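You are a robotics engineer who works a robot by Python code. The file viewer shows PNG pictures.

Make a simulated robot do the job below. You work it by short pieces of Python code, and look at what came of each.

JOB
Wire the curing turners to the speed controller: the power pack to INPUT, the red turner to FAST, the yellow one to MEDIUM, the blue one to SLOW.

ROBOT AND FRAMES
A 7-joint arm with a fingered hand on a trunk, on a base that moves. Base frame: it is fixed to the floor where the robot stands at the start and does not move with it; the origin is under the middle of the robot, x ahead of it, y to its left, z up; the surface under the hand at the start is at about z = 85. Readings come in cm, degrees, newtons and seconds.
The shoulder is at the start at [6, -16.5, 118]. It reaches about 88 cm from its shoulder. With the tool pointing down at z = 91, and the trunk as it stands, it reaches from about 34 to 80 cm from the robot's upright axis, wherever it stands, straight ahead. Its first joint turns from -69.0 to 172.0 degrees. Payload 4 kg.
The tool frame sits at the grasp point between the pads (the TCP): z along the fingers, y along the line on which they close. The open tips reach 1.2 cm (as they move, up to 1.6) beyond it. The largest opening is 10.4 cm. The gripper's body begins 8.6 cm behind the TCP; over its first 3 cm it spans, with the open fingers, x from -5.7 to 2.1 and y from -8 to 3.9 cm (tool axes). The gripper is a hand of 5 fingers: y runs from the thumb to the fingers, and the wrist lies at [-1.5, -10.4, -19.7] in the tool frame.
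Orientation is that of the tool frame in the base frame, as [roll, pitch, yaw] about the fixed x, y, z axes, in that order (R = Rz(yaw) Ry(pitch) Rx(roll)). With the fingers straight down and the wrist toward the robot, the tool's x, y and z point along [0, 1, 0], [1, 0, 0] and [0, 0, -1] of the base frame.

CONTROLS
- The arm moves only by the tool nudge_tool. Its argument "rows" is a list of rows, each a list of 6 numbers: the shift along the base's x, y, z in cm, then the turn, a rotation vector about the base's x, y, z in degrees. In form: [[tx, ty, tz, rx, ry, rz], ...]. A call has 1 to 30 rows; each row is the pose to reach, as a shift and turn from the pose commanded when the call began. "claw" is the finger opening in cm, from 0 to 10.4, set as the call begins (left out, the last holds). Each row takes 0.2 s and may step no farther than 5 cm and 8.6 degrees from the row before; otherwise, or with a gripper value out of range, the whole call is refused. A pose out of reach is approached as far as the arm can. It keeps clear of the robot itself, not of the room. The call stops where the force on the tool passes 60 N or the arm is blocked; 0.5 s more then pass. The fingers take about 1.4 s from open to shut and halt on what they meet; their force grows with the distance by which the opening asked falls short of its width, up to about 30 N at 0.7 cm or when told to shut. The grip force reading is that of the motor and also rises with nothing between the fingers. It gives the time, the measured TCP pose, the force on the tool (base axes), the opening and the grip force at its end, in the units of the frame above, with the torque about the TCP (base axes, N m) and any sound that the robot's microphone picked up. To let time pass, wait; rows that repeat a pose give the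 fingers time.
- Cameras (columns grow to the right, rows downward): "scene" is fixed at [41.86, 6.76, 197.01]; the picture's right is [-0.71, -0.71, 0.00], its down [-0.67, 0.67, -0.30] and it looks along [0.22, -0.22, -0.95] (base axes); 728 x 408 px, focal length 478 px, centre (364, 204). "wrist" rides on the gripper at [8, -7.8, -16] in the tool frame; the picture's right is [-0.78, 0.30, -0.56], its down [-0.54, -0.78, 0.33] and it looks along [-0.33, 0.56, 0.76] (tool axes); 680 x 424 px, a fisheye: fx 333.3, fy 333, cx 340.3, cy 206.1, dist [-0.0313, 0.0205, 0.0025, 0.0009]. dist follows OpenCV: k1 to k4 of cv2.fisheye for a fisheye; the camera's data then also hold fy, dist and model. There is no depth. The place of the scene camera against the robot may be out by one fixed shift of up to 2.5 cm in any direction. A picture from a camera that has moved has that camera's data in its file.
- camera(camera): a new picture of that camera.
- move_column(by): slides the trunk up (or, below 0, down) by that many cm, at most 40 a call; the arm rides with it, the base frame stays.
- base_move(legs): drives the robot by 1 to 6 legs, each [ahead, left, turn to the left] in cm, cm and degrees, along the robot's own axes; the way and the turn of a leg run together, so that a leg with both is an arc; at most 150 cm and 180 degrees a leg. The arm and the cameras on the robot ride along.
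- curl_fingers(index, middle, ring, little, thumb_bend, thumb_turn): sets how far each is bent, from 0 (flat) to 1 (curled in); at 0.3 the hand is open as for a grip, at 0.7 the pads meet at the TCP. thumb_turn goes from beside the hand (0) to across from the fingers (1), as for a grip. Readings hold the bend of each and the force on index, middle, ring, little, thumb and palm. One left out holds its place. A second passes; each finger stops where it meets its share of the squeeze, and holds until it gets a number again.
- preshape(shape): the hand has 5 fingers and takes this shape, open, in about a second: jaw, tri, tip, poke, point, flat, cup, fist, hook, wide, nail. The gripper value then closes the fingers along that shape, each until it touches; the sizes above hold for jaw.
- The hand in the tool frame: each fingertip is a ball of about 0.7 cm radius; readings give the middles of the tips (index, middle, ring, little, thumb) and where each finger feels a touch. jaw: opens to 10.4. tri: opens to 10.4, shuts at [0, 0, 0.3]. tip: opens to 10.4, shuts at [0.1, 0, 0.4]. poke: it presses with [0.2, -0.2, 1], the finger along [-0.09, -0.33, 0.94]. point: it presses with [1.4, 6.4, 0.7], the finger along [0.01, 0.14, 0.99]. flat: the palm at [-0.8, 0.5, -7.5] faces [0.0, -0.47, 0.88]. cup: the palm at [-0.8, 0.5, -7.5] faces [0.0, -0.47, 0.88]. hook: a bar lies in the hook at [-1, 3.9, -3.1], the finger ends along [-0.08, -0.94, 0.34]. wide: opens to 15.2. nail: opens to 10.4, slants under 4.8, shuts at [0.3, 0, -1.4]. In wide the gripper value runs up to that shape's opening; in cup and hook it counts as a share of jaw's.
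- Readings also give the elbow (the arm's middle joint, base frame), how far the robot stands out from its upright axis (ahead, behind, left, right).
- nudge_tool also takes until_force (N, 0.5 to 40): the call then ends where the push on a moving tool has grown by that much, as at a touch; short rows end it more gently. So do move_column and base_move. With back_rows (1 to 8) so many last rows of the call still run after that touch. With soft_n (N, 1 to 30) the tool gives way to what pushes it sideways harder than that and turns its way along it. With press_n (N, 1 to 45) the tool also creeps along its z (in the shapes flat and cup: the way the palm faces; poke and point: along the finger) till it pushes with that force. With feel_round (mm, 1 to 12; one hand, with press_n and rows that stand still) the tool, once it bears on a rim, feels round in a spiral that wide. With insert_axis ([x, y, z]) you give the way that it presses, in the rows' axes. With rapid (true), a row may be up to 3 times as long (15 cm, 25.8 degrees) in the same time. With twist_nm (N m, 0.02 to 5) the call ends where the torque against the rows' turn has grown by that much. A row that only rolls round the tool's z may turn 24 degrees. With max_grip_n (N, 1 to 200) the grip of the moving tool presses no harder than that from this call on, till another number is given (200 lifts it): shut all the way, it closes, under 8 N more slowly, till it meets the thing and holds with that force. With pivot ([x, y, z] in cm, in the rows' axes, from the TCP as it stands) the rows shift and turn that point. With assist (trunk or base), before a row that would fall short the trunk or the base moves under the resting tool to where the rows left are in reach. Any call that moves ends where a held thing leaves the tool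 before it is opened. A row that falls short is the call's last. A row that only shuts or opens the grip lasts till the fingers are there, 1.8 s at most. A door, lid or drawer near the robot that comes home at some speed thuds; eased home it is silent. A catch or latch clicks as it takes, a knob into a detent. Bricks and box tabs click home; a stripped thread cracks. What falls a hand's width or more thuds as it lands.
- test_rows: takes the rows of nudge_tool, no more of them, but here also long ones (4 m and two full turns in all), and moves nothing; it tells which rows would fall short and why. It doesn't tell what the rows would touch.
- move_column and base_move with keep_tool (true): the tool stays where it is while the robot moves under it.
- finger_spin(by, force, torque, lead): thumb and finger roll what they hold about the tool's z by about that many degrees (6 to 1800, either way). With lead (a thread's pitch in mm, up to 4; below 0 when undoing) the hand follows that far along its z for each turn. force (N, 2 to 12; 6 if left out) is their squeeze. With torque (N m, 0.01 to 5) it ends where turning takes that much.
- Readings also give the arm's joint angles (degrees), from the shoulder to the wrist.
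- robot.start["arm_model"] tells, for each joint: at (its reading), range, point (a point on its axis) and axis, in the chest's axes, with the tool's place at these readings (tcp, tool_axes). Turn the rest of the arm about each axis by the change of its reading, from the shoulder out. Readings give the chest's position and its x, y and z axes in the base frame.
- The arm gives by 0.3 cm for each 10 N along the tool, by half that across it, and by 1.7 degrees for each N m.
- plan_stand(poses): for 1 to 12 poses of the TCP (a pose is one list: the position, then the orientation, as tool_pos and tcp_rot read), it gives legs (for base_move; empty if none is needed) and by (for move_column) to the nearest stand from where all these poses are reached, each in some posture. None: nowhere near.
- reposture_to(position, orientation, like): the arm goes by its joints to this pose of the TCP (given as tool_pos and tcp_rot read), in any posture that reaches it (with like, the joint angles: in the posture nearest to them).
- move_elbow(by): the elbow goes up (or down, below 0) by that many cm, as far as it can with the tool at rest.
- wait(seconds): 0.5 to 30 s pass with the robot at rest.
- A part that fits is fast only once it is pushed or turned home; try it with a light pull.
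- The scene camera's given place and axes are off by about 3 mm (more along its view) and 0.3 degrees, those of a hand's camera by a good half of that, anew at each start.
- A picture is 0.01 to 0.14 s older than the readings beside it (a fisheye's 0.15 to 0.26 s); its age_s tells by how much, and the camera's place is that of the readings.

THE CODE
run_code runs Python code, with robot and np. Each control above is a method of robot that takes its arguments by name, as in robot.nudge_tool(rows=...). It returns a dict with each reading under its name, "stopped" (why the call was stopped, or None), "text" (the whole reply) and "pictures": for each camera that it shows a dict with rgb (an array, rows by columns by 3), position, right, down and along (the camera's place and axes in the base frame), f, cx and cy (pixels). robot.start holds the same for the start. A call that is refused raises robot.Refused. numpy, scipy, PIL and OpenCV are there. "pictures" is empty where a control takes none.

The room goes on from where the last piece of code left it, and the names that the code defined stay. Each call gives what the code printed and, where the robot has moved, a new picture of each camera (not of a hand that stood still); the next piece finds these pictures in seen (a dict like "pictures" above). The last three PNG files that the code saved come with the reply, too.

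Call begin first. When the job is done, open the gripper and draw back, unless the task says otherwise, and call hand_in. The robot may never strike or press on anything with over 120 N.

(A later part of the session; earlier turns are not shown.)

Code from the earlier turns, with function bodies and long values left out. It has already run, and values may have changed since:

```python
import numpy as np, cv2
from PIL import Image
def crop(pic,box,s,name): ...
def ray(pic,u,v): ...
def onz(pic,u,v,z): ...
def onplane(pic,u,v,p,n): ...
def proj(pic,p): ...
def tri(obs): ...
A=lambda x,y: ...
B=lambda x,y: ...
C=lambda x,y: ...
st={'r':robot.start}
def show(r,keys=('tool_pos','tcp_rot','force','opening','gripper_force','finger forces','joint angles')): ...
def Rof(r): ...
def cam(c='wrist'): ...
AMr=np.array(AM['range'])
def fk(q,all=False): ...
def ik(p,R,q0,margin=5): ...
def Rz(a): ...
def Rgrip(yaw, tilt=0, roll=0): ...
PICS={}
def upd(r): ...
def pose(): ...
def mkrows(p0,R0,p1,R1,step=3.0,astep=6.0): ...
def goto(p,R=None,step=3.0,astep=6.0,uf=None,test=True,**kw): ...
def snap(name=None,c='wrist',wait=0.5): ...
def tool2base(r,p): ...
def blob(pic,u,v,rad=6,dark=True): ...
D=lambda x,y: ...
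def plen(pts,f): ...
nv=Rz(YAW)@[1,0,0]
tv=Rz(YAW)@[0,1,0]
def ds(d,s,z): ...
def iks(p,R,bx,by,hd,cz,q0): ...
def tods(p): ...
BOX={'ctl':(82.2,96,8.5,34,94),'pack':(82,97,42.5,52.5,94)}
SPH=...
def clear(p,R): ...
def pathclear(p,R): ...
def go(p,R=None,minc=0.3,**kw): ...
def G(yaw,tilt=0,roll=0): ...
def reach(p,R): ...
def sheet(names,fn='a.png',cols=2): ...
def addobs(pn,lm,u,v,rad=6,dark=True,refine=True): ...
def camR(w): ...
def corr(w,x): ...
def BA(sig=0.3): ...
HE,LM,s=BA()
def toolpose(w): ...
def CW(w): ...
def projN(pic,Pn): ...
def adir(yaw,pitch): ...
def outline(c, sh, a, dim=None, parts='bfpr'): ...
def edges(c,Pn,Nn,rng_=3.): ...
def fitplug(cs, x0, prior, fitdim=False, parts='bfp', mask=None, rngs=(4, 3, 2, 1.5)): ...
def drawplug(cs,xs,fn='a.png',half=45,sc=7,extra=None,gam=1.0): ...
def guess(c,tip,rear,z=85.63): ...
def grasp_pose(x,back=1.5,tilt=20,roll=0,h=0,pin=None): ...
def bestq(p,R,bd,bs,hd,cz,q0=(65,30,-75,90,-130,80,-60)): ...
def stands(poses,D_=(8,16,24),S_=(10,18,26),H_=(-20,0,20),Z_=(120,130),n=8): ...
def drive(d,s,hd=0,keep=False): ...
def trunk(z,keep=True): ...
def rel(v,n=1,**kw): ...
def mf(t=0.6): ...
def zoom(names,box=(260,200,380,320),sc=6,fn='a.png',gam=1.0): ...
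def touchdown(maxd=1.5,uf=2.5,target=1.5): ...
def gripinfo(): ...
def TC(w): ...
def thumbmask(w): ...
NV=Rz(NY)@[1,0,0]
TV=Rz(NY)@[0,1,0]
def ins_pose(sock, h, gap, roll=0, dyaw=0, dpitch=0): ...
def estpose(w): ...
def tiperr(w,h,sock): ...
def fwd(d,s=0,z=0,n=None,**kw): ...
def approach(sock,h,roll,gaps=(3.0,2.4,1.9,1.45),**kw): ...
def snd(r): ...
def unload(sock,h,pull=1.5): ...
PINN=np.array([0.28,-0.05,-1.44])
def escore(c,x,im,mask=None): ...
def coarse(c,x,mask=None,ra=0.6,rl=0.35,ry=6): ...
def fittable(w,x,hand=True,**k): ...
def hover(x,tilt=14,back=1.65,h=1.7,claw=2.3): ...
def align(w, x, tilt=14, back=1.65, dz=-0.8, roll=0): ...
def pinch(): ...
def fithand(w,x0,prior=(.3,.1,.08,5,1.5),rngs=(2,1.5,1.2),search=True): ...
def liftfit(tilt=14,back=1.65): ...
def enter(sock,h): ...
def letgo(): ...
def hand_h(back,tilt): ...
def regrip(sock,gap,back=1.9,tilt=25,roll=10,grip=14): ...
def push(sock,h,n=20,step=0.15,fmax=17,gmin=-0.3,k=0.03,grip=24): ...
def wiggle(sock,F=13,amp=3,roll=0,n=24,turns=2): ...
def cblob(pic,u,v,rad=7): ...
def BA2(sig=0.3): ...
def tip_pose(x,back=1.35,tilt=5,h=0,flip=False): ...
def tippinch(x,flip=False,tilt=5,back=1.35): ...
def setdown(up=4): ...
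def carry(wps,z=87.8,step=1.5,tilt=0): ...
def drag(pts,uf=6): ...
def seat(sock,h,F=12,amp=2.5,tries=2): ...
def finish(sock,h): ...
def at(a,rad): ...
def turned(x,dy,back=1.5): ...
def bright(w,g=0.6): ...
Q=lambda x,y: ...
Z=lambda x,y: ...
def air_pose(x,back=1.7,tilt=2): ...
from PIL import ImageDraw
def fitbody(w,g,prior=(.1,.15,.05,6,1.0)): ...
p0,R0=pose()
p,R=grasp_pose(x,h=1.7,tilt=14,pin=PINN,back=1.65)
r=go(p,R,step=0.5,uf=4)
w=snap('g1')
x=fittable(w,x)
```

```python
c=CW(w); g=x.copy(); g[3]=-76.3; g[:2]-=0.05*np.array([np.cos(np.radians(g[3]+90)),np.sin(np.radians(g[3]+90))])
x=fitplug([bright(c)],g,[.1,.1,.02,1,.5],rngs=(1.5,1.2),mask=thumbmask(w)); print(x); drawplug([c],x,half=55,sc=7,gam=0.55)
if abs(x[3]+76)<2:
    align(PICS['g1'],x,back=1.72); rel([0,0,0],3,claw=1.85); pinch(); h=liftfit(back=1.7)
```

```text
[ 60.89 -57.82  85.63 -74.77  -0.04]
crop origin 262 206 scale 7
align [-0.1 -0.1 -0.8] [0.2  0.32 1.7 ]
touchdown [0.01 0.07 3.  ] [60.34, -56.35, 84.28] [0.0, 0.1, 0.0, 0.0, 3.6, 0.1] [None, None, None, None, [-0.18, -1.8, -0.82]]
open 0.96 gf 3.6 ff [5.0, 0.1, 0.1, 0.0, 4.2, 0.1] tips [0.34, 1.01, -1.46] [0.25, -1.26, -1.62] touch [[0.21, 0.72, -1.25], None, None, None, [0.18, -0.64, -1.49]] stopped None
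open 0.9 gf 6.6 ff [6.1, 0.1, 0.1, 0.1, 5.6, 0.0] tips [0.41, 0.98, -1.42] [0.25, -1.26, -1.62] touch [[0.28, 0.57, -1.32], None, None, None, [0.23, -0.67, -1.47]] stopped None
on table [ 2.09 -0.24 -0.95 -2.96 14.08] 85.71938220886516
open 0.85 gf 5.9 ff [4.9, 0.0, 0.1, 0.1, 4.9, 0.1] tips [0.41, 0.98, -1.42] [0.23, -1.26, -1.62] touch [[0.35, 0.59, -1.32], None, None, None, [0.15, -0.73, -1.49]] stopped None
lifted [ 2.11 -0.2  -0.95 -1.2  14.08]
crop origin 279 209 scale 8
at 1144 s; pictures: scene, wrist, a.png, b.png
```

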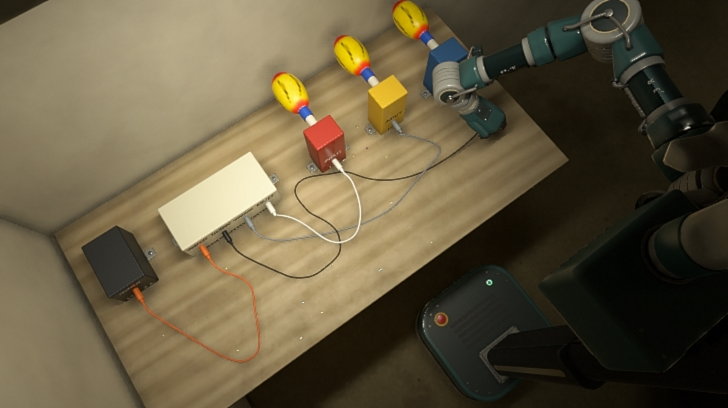

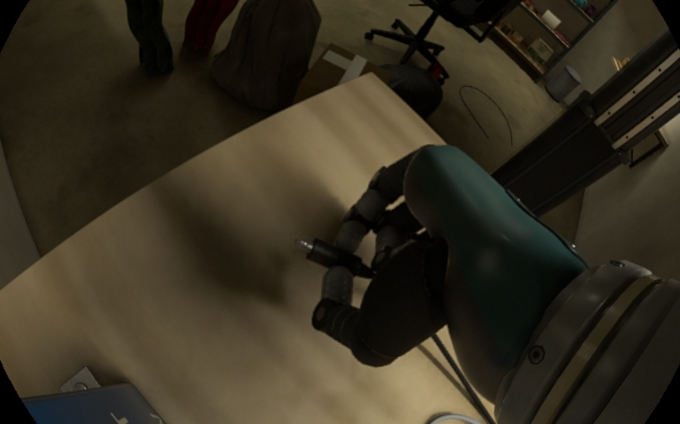

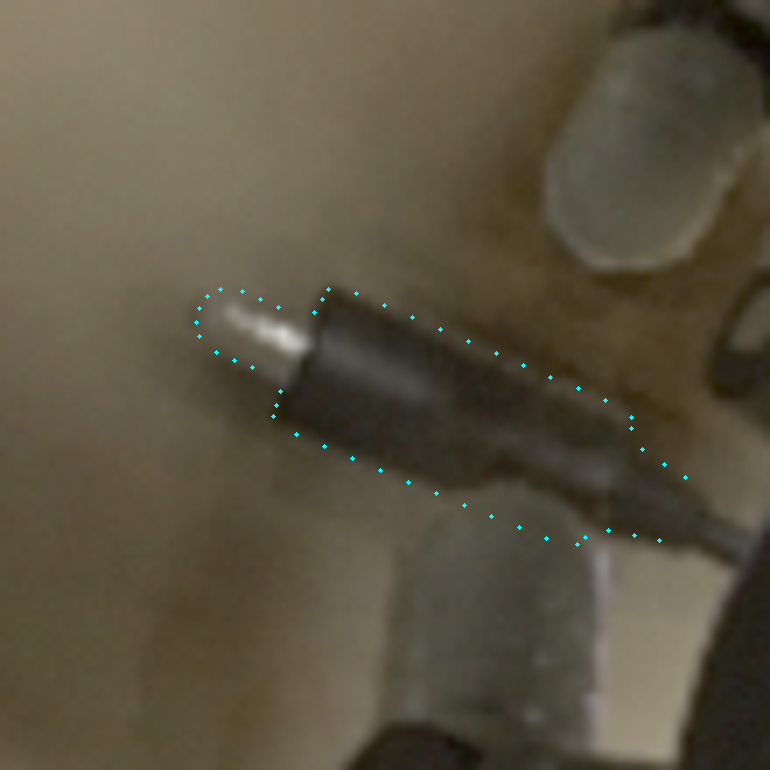

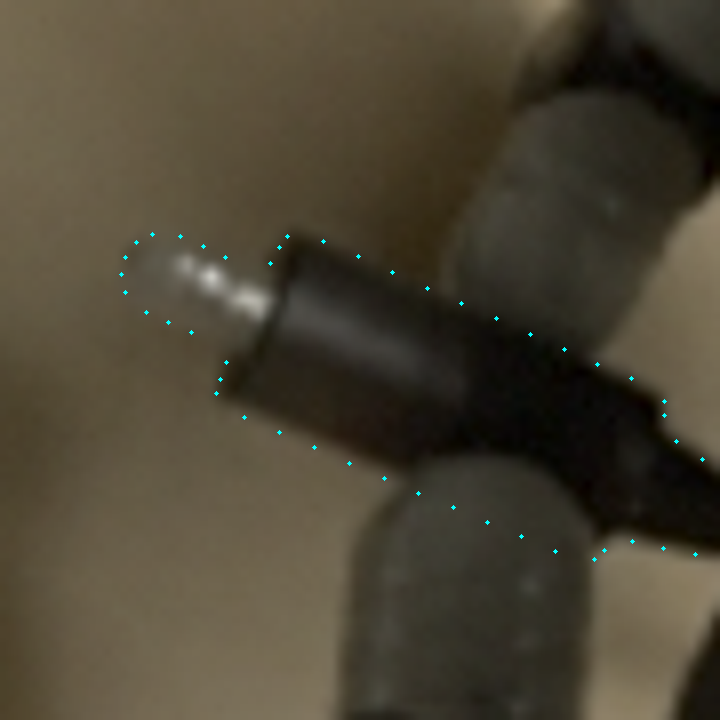

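```python
r=go(ds(68,-45,88),G(-35,14,6),step=1.5,astep=4); print(r['stopped'],r['force'])
p,R=ins_pose(LM['BL'],h,10,15); r=go(p,R,step=1.5,astep=4); print(r['stopped'],r['force']); gripinfo()
w=snap('a1'); c=CW(w); uv=projN(c,LM['BL'][None])[0]; print(uv)
u0,v0=int(uv[0])-14,int(uv[1])-14
im=Image.fromarray((255*(w['rgb'][v0:v0+28,u0:u0+28]/255.)**0.5).astype(np.uint8)).resize((560,560),Image.BICUBIC); d=ImageDraw.Draw(im)
for a in np.linspace(0,2*np.pi,16,endpoint=False):
    q=projN(c,(LM['BL']+0.37*(np.cos(a)*TV+np.sin(a)*np.array([0,0,1.])))[None])[0]; X=(q[0]-u0+0.5)*20; Y=(q[1]-v0+0.5)*20; d.ellipse([X-2,Y-2,X+2,Y+2],fill=(255,255,0))
im.save('a.png')
p,R=ins_pose(LM['BL'],h,5.5,15); r=go(p,R,step=1); show(r); gripinfo()
w=snap('a0'); h2=fithand(w,h,search=True); print(h,h2); drawplug([TC(w)],h2,'b.png',half=45,sc=8,gam=0.6)
print(tods(mf()))
```

```text
None [0.1, 0.7, -0.1]
None [-0.6, 0.6, -0.2]
open 0.73 gf 6.4 ff [5.0, 0.1, 0.0, 0.0, 5.2, 0.0] tips [0.37, 1.0, -1.34] [0.26, -1.3, -1.42] touch [[0.43, 0.45, -1.3], None, None, None, [0.35, -0.7, -1.42]] stopped None
[147.62 166.83]
stopped: None | tool_pos=[66.5, -55.68, 87.72] tcp_rot=[-164.2, -13.3, -14.3] force=[0.0, 1.0, -0.6] opening=0.73 gripper_force=6.8 finger forces=[5.2, 0.0, 0.1, 0.0, 5.3, 0.0] joint angles=[91.7, 35.2, -125.3, 102.8, -115.6, 74.9, -5.4]
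open 0.73 gf 6.8 ff [5.2, 0.0, 0.1, 0.0, 5.3, 0.0] tips [0.37, 1.0, -1.34] [0.26, -1.3, -1.42] touch [[0.4, 0.55, -1.27], None, None, None, [0.31, -0.65, -1.39]] stopped None
[ 2.11 -0.2  -0.95 -1.2  14.08] [ 2.16 -0.07 -0.83  2.45 12.69]
crop origin 277 207 scale 8
[ 0.06  0.17 -0.16]
at 1152 s; pictures: scene, wrist, a.png, b.png
```

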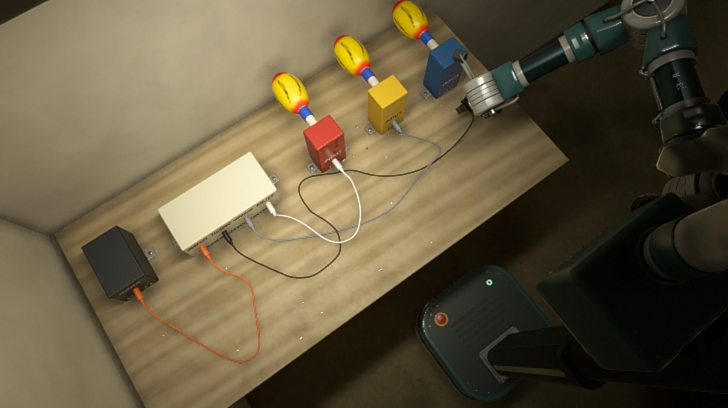

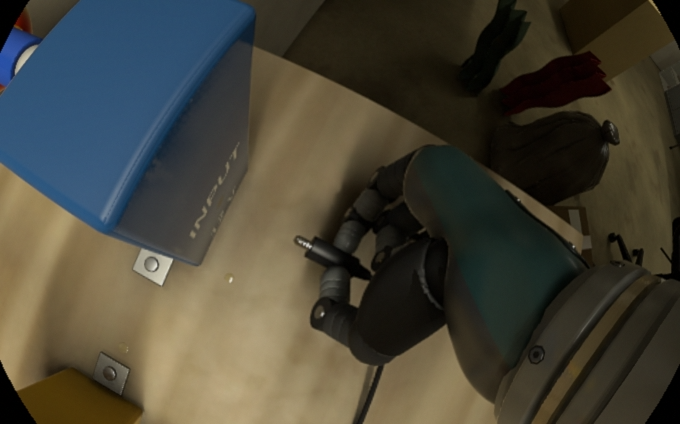

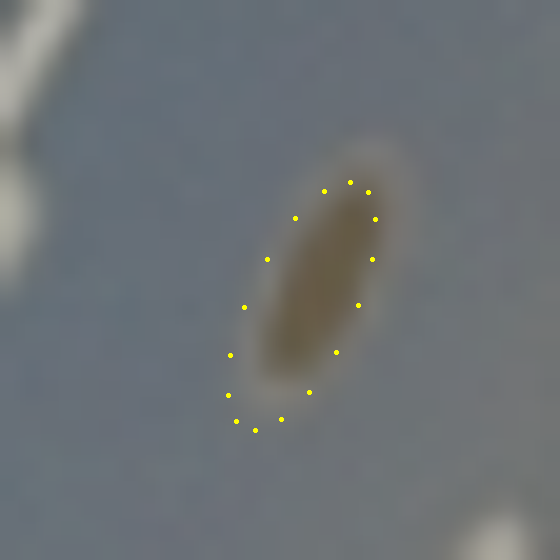

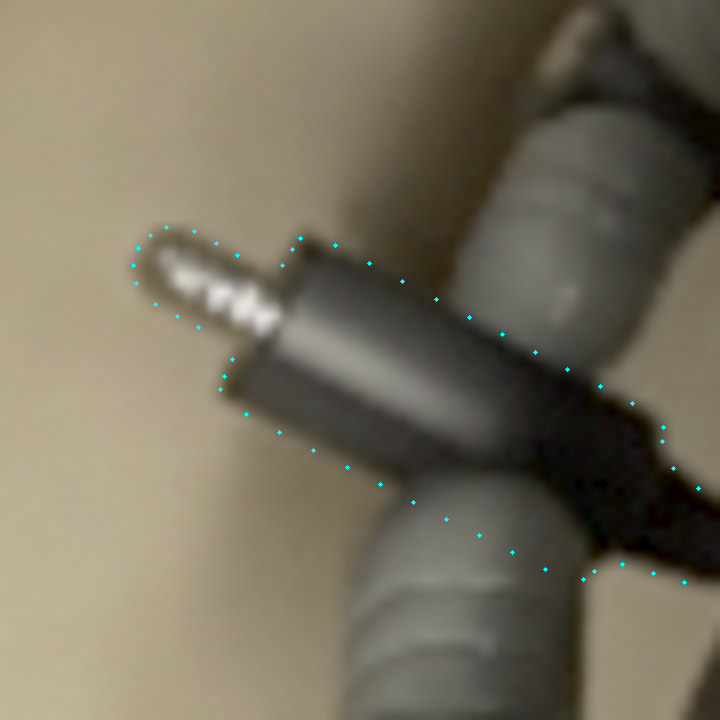

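```python
LM['BL']=LM['BL']-0.04*TV
h=np.array([2.14,-0.08,-0.86,2.2,13.0])
w=approach(LM['BL'],h,15); gripinfo(); print(tods(mf()))
h2=fithand(w,h,search=False); print(h2)
drawplug([TC(w)],h,'b.png',half=45,sc=8,gam=0.6)
if abs(h2[1]-h[1])<0.07 and st['r']['opening']>0.63: e=enter(LM['BL'],h)
```

```text
err [ 0.02 -0.02  0.07 -0.11  0.16]
  err [ 0.02  0.03  0.03 -0.07  0.07]
  err [ 0.   -0.01 -0.03 -0.1   0.15]
  err [ 0.06 -0.05  0.    0.05  0.15]
mean [ 0.03 -0.01  0.02 -0.06  0.14]
open 0.74 gf 6.3 ff [5.6, 0.0, 0.1, 0.0, 5.6, 0.0] tips [0.37, 1.0, -1.34] [0.26, -1.3, -1.42] touch [[0.34, 0.55, -1.26], None, None, None, [0.31, -0.7, -1.36]] stopped None
[-0.17  0.74 -0.23]
[ 2.11 -0.08 -0.83  0.87 12.08]
crop origin 278 208 scale 8
contact F [ 0.53  0.1  -0.09] [ 0.74  0.07 -0.    0.02  0.11] True
open 0.75 gf 6.2 ff [5.7, 0.0, 0.0, 0.0, 6.1, 0.0] tips [0.37, 0.98, -1.39] [0.4, -1.28, -1.44] touch [[0.43, 0.44, -1.34], None, None, None, [0.32, -0.79, -1.46]] stopped None
at 1161 s; pictures: scene, wrist, b.png, a.png
```

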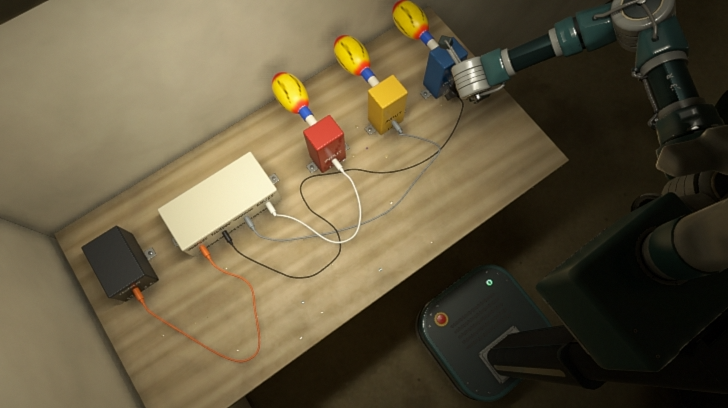

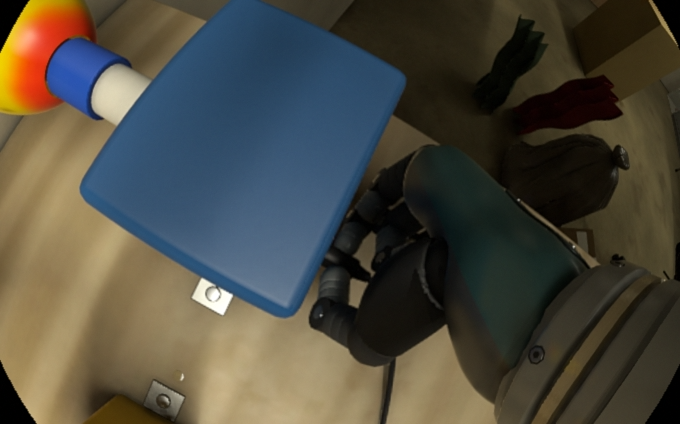

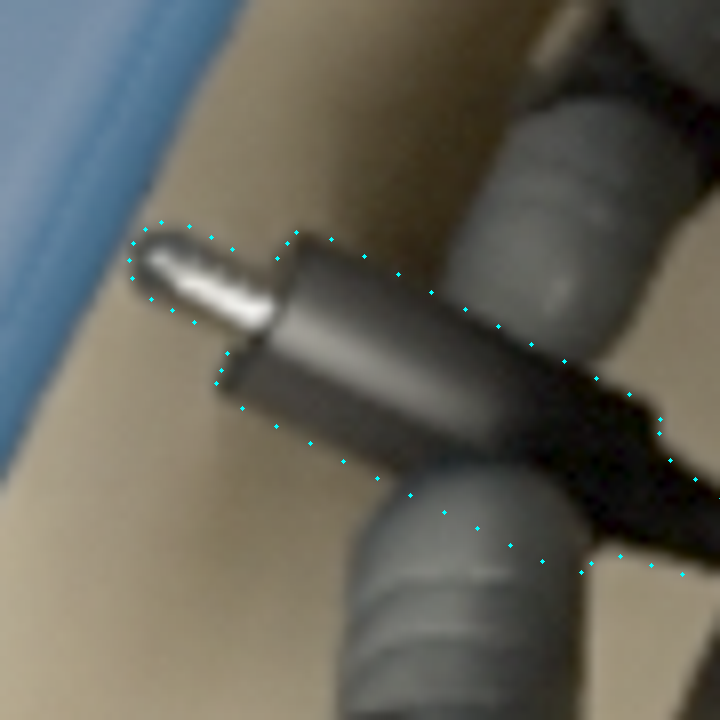

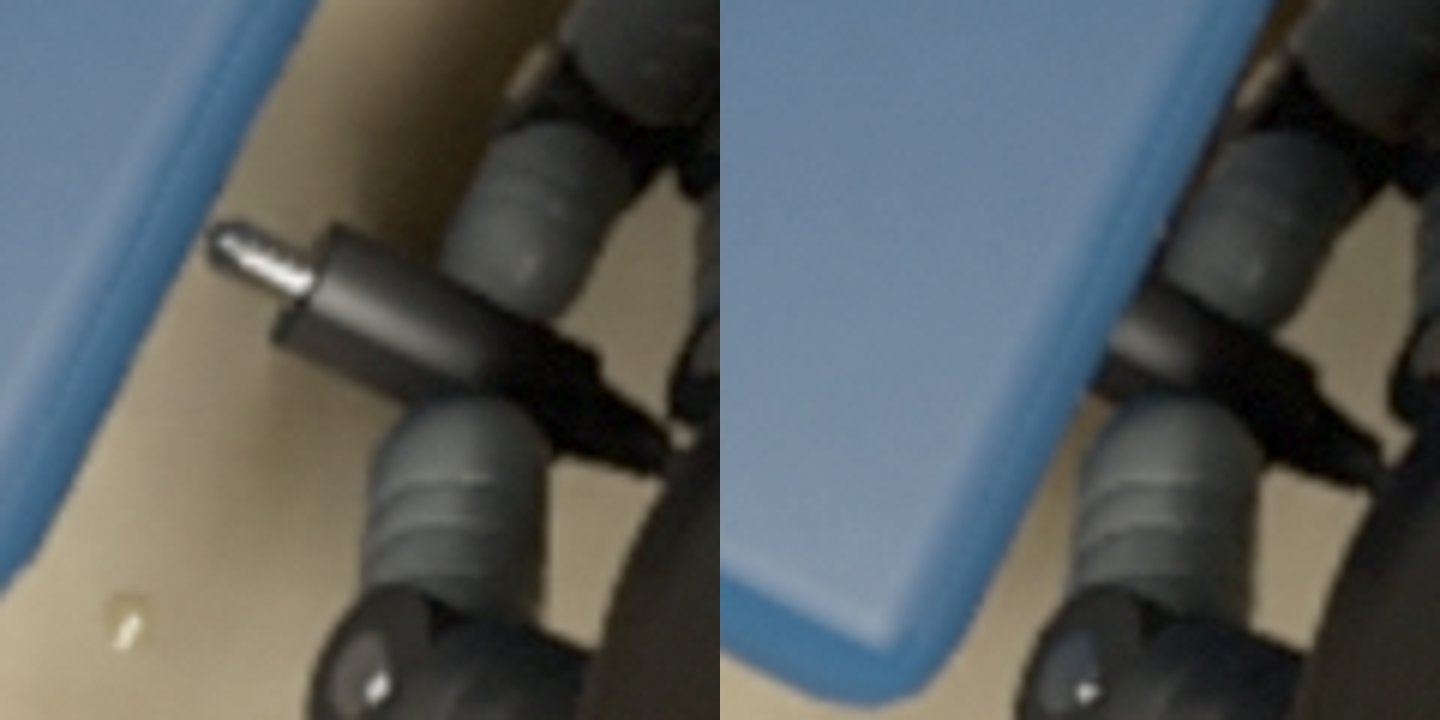

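```python
p,R=ins_pose(LM['BL'],h,-0.4,15); cl=clear(p,R); print(cl, tods(p+R@np.array([8,-7.8,-16])))
fwd(0.08,-0.03,0)
if cl[0]>0.6: ok=seat(LM['BL'],h,F=13,amp=2.5,tries=2); print(ok)
```

```text
(np.float64(0.30867449954296244), 'pip', 'blu') [ 84.34 -41.02 106.51]
at 1161 s; pictures: scene, wrist
```

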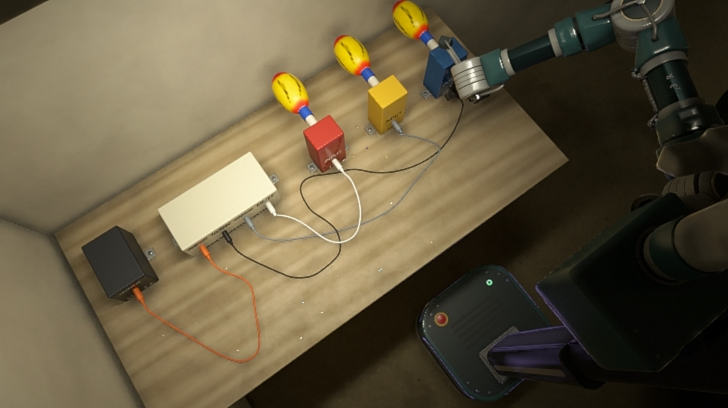

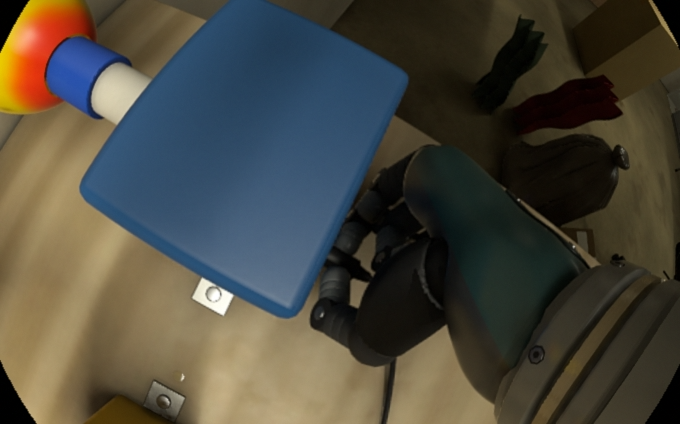

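```python
ok=seat(LM['BL'],h,F=13,amp=2.5,tries=2); print(ok)
```

```text
pre [-4.54 -0.01 -0.22] [ 0.53 -0.21 -0.04]
open 0.63 gf 24.5 ff [20.7, 0.1, 0.0, 0.1, 20.0, 0.0] tips [0.39, 0.99, -1.5] [0.17, -1.11, -1.61] touch [[0.42, 0.62, -1.28], None, None, None, [0.15, -0.67, -1.41]] stopped None
None ['heard: snap'] [-12.4    0.18   1.4 ]
[-11.98  -0.72   1.29] [-0.28 -0.    0.01 -0.24 -0.07] ['heard: snap']
open 0.7 gf 24.4 ff [21.7, 0.1, 0.0, 0.0, 21.2, 0.1] tips [0.34, 0.98, -1.44] [0.3, -1.17, -1.56] touch [[0.5, 0.53, -1.28], None, None, None, [0.26, -0.73, -1.49]] stopped None
True
at 1171 s; pictures: scene, wrist, a.png
```

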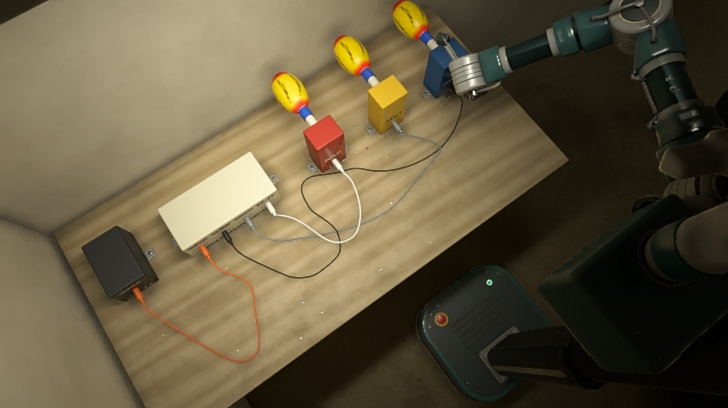

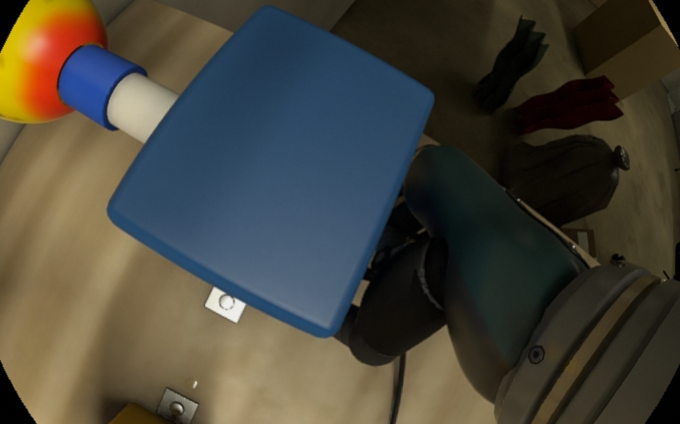

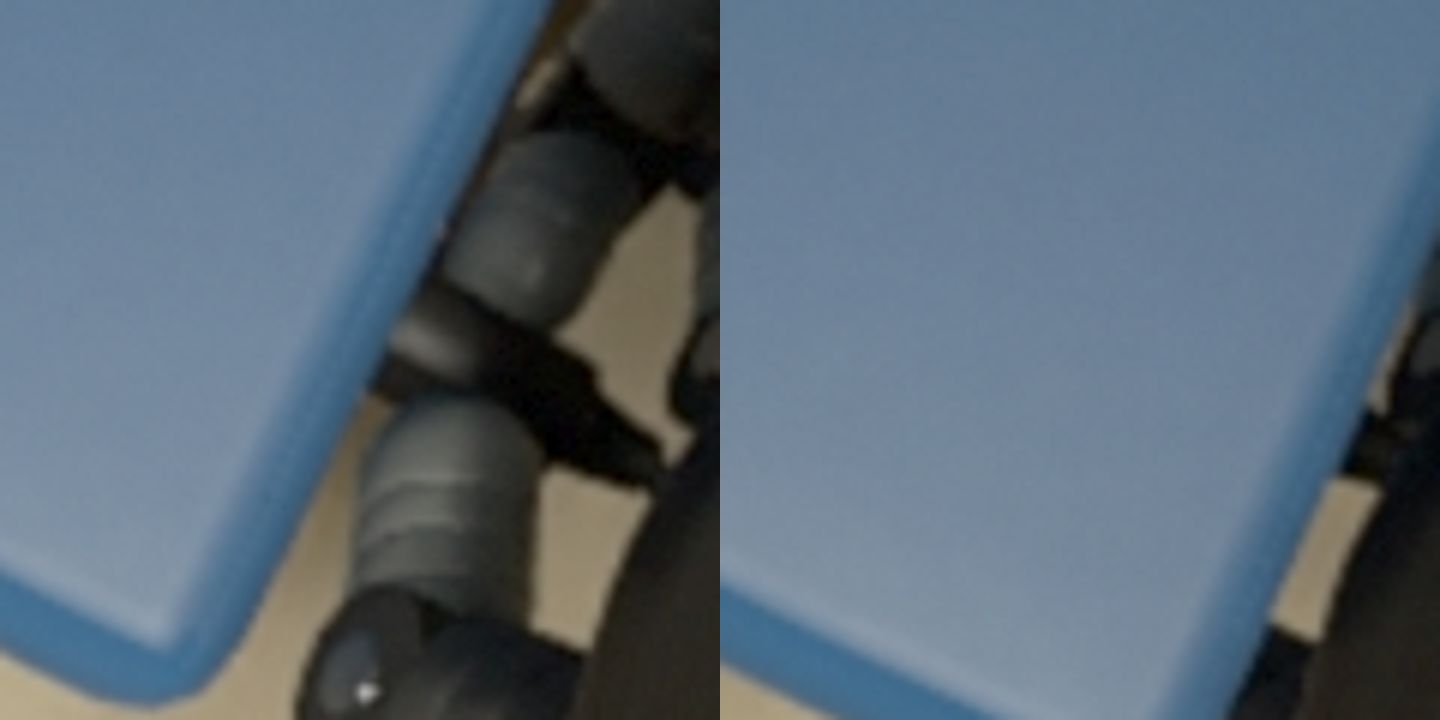

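```python
finish(LM['BL'],h)
def chk(k,nm):
    w=snap(nm); c=CW(w); uv=projN(c,(LM[k]-1.0*NV)[None])[0]; u0,v0=int(uv[0])-40,int(uv[1])-40
    u0=max(u0,0); v0=max(v0,0)
    return np.array(Image.fromarray((255*(w['rgb'][v0:v0+80,u0:u0+80]/255.)**0.7).astype(np.uint8)).resize((480,480),Image.BICUBIC))
T=[chk('BL','v_bl')]
p,R=pose(); off=p-LM['BL']; print(tods(off))
go(p+[0,0,1.5]-1.5*nv,R); off=pose()[0]-LM['BL']
for k in ['YE','RE']:
    r=go(LM[k]+off,R,step=2.5,uf=None); print(k,r['stopped'],r['force']); T.append(chk(k,'v_'+k))
Image.fromarray(np.hstack(T)).save('a.png')
```

```text
unloaded F [ 1.4  -0.34  1.14] [ 0.02 -0.02 -0.02]
[] [-0.2, 0.2, 0.0]
[-6.66 -0.63  2.48]
YE None [0.7, 0.6, -1.1]
RE None [0.5, -0.8, -0.2]
at 1185 s; pictures: scene, wrist, a.png
```

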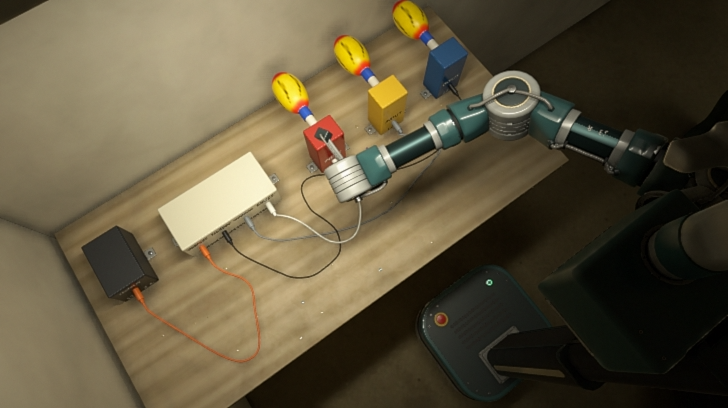

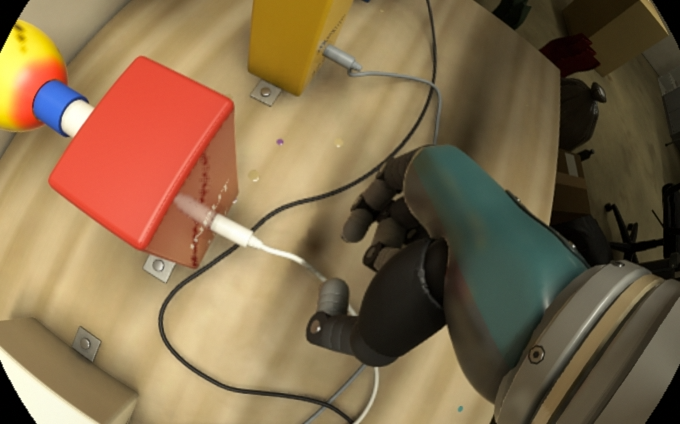

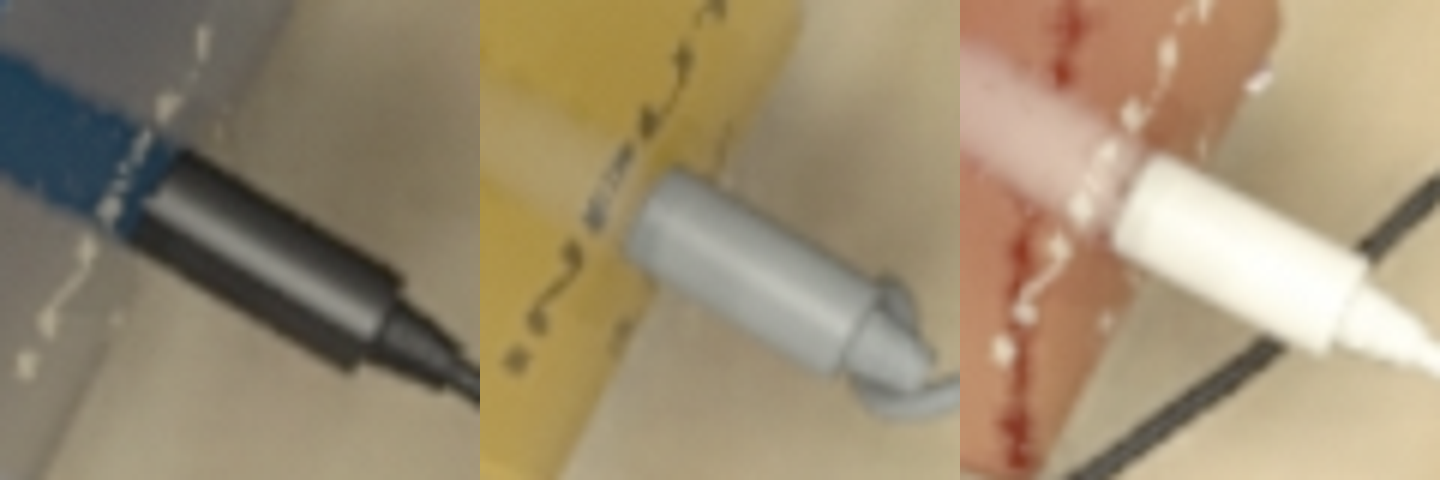

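```python
p,R=pose(); go(p-7*nv+[0,0,6],R)
drive(22,22,0)
p0,R0=pose(); print(tods(p0))
T=[]
r=go(LM['PK']+off+[0,0,1.5]-1*nv,R,step=2,uf=8); print(r['stopped']); T.append(chk('PK','v_pk'))
r=go(LM['SL']+off+[0,0,1.5]-1*nv,R,step=2.5); w=snap('v_ctl')
for k in ['IN','SL','ME','FA']: T.append(chk(k,'v_c'))
Image.fromarray(np.vstack([np.hstack(T[:3]),np.hstack(T[3:]+[np.zeros_like(T[0])])])).save('a.png')
```

```text
drive None [21.73 21.91  0.  ] 0.09999999999999964 [45.6, 24.0, 29.1, 24.0]
[66.47 40.98 99.21]
Traceback (most recent call last):
  File "code148", line 5, in <module>
    r=go(LM['PK']+off+[0,0,1.5]-1*nv,R,step=2,uf=8); print(r['stopped']); T.append(chk('PK','v_pk'))
  File "code12", line 23, in go
    if c[0]<minc: raise RuntimeError(f'clearance {c}')
                  ^^^^^^^^^^^^^^^^^^^^^^^^^^^^^^^^^^^^
RuntimeError: clearance (np.float64(-0.3339407317478802), 'wrist', 'lwall')
at 1190 s; pictures: scene, wrist
```

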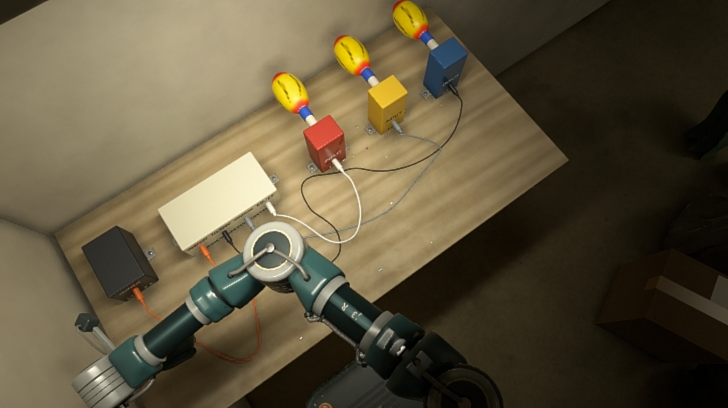

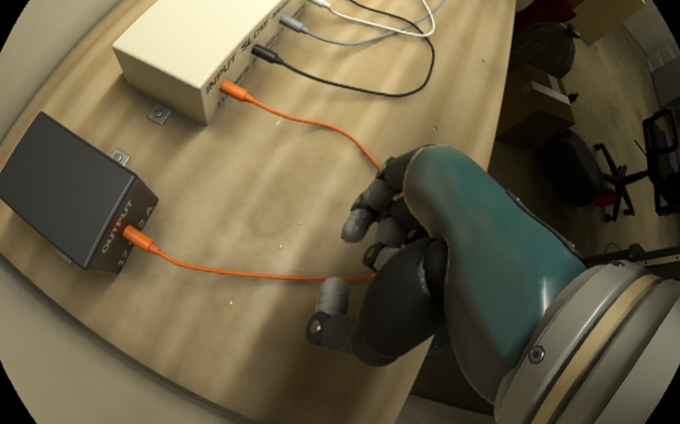

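```python
T=[]
r=go(LM['PK']+off+[0,0,1.5]-7*tv,R,step=2,uf=8); print(r['stopped']); T.append(chk('PK','v_pk'))
r=go(LM['ME']+off+[0,0,1.5],R,step=2.5); w=snap('v_ctl')
for k in ['IN','SL','ME','FA']: T.append(chk(k,'v_c'))
Image.fromarray(np.vstack([np.hstack(T[:3]),np.hstack(T[3:]+[np.zeros_like(T[0])])])).save('a.png')
```

```text
None
at 1200 s; pictures: scene, wrist, a.png
```

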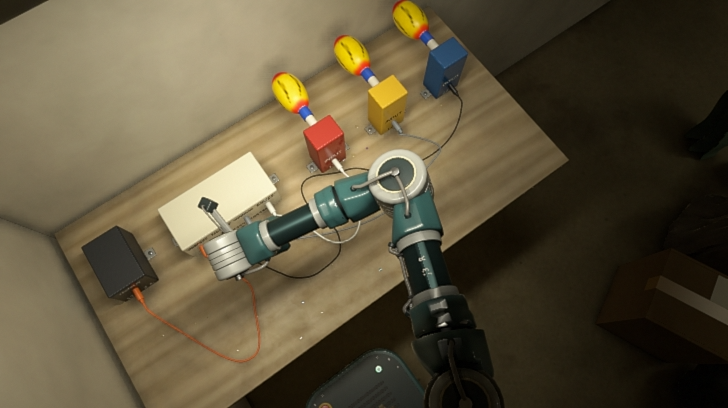

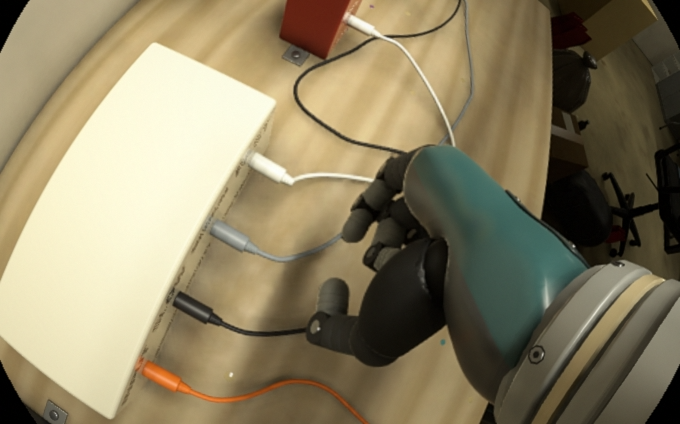

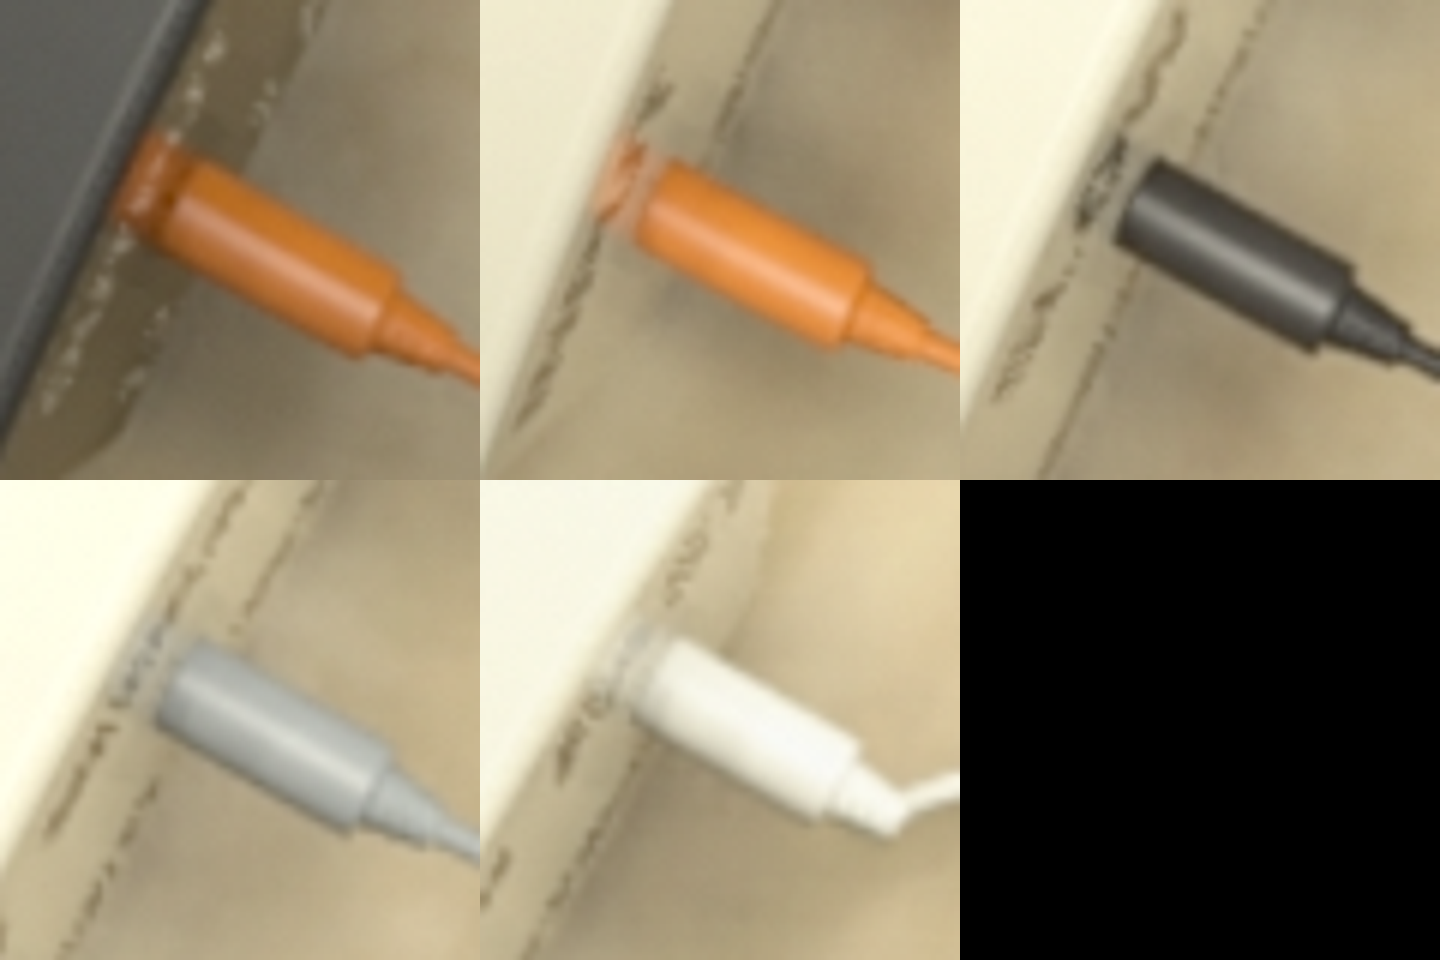

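```python
p,R=pose(); go(p-8*nv+[0,0,12],R)
upd(robot.preshape(shape='jaw')); rel([0,0,0],4,claw=10.4)
drive(2,5,0)
r=upd(robot.wait(seconds=5)); print(r['text'])
c=cam('scene'); s0=robot.start['pictures']['scene']['rgb']
Image.fromarray(np.vstack([s0,c['rgb']])[:, 40:600]).resize((1120,1632),Image.BICUBIC).save('a.png')
```

```text
drive None [2.09 5.15 0.  ] 0.0 [45.9, 24.0, 24.0, 39.1]
time: 1210.5
tool_pos: [45.68, -8.54, 106.59]
tcp_rot: [-165.0, -12.9, -11.5]
force: [-0.1, 0.2, -1.7]
mean force: [-0.05, -0.01, 0.12]
ft_torque: [0.01, -0.01, 0.0]
opening: 10.34
gripper_force: 0.0
shape: jaw
bend: [0.3, 0.3, 0.3, 0.31, 0.3, 0.97]
finger forces: [0.0, 0.1, 0.0, 0.0, 0.0, 0.0]
fingertips: [[0.62, 5.9, 0.33], [-1.08, 5.93, 0.42], [-2.78, 6.01, -0.05], [-4.31, 5.68, -1.95], [0.0, -5.95, 0.14]]
joint angles: [102.6, 30.0, -105.0, 121.7, -96.6, 99.8, 4.8]
elbow: [32.98, -32.67, 134.77]
trunk travel left (down, up): [-77.9, 13.1]
robot x, y, heading: [2.87, 4.72, -9.4]
stands out: [46.0, 24.0, 24.0, 39.0]
chest position: [3.13, 4.3, 128.38]
chest axes: [[0.9869, -0.1612, -0.0025], [0.1612, 0.9869, 0.0019], [0.0022, -0.0023, 1.0]]
at 1211 s; pictures: scene, wrist, a.png
```

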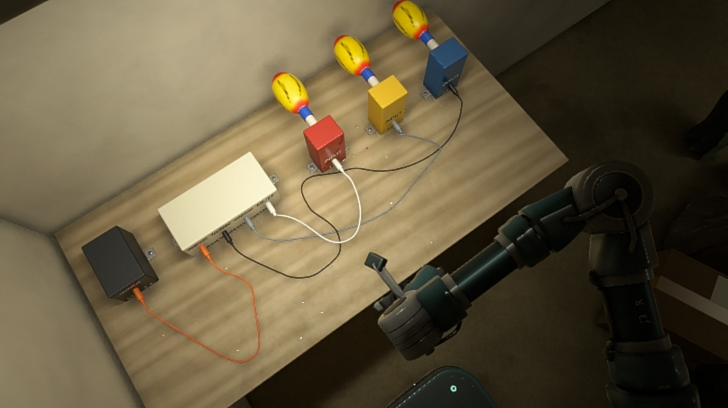

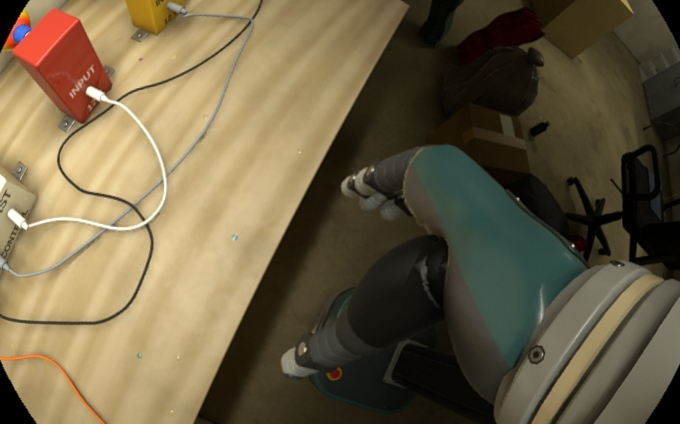

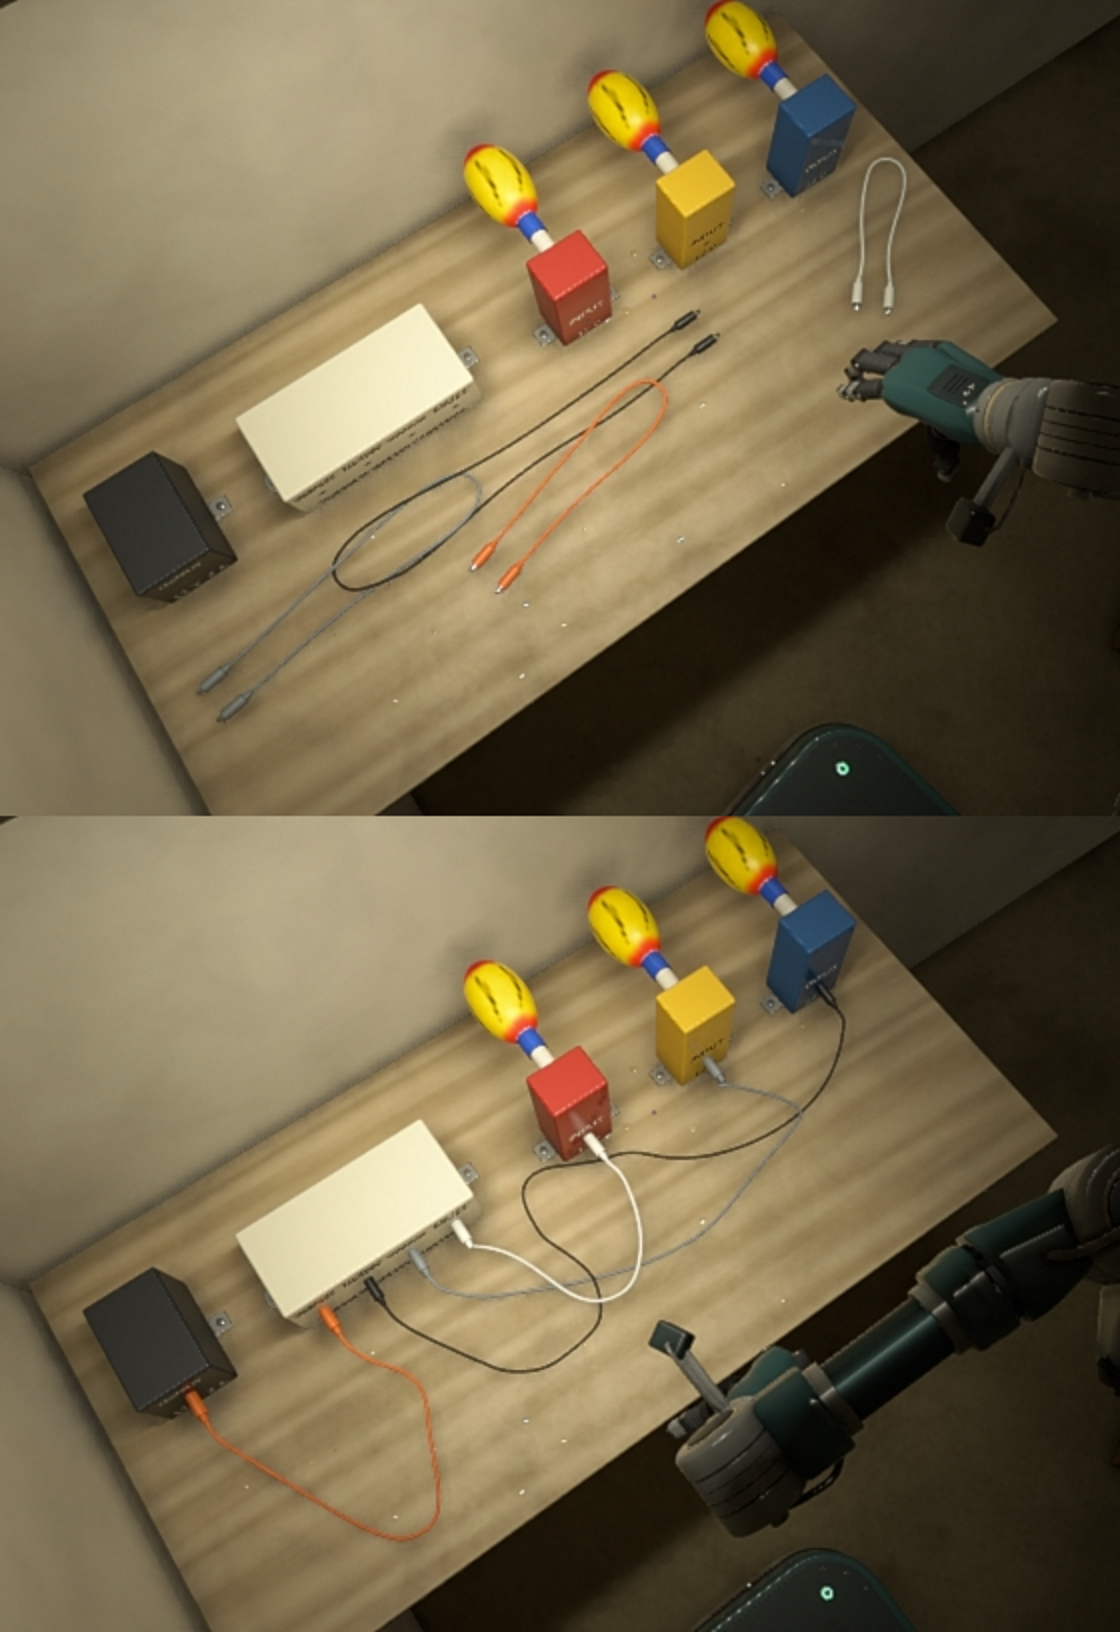

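Request:
hand_in()

```text
Handed in.
```

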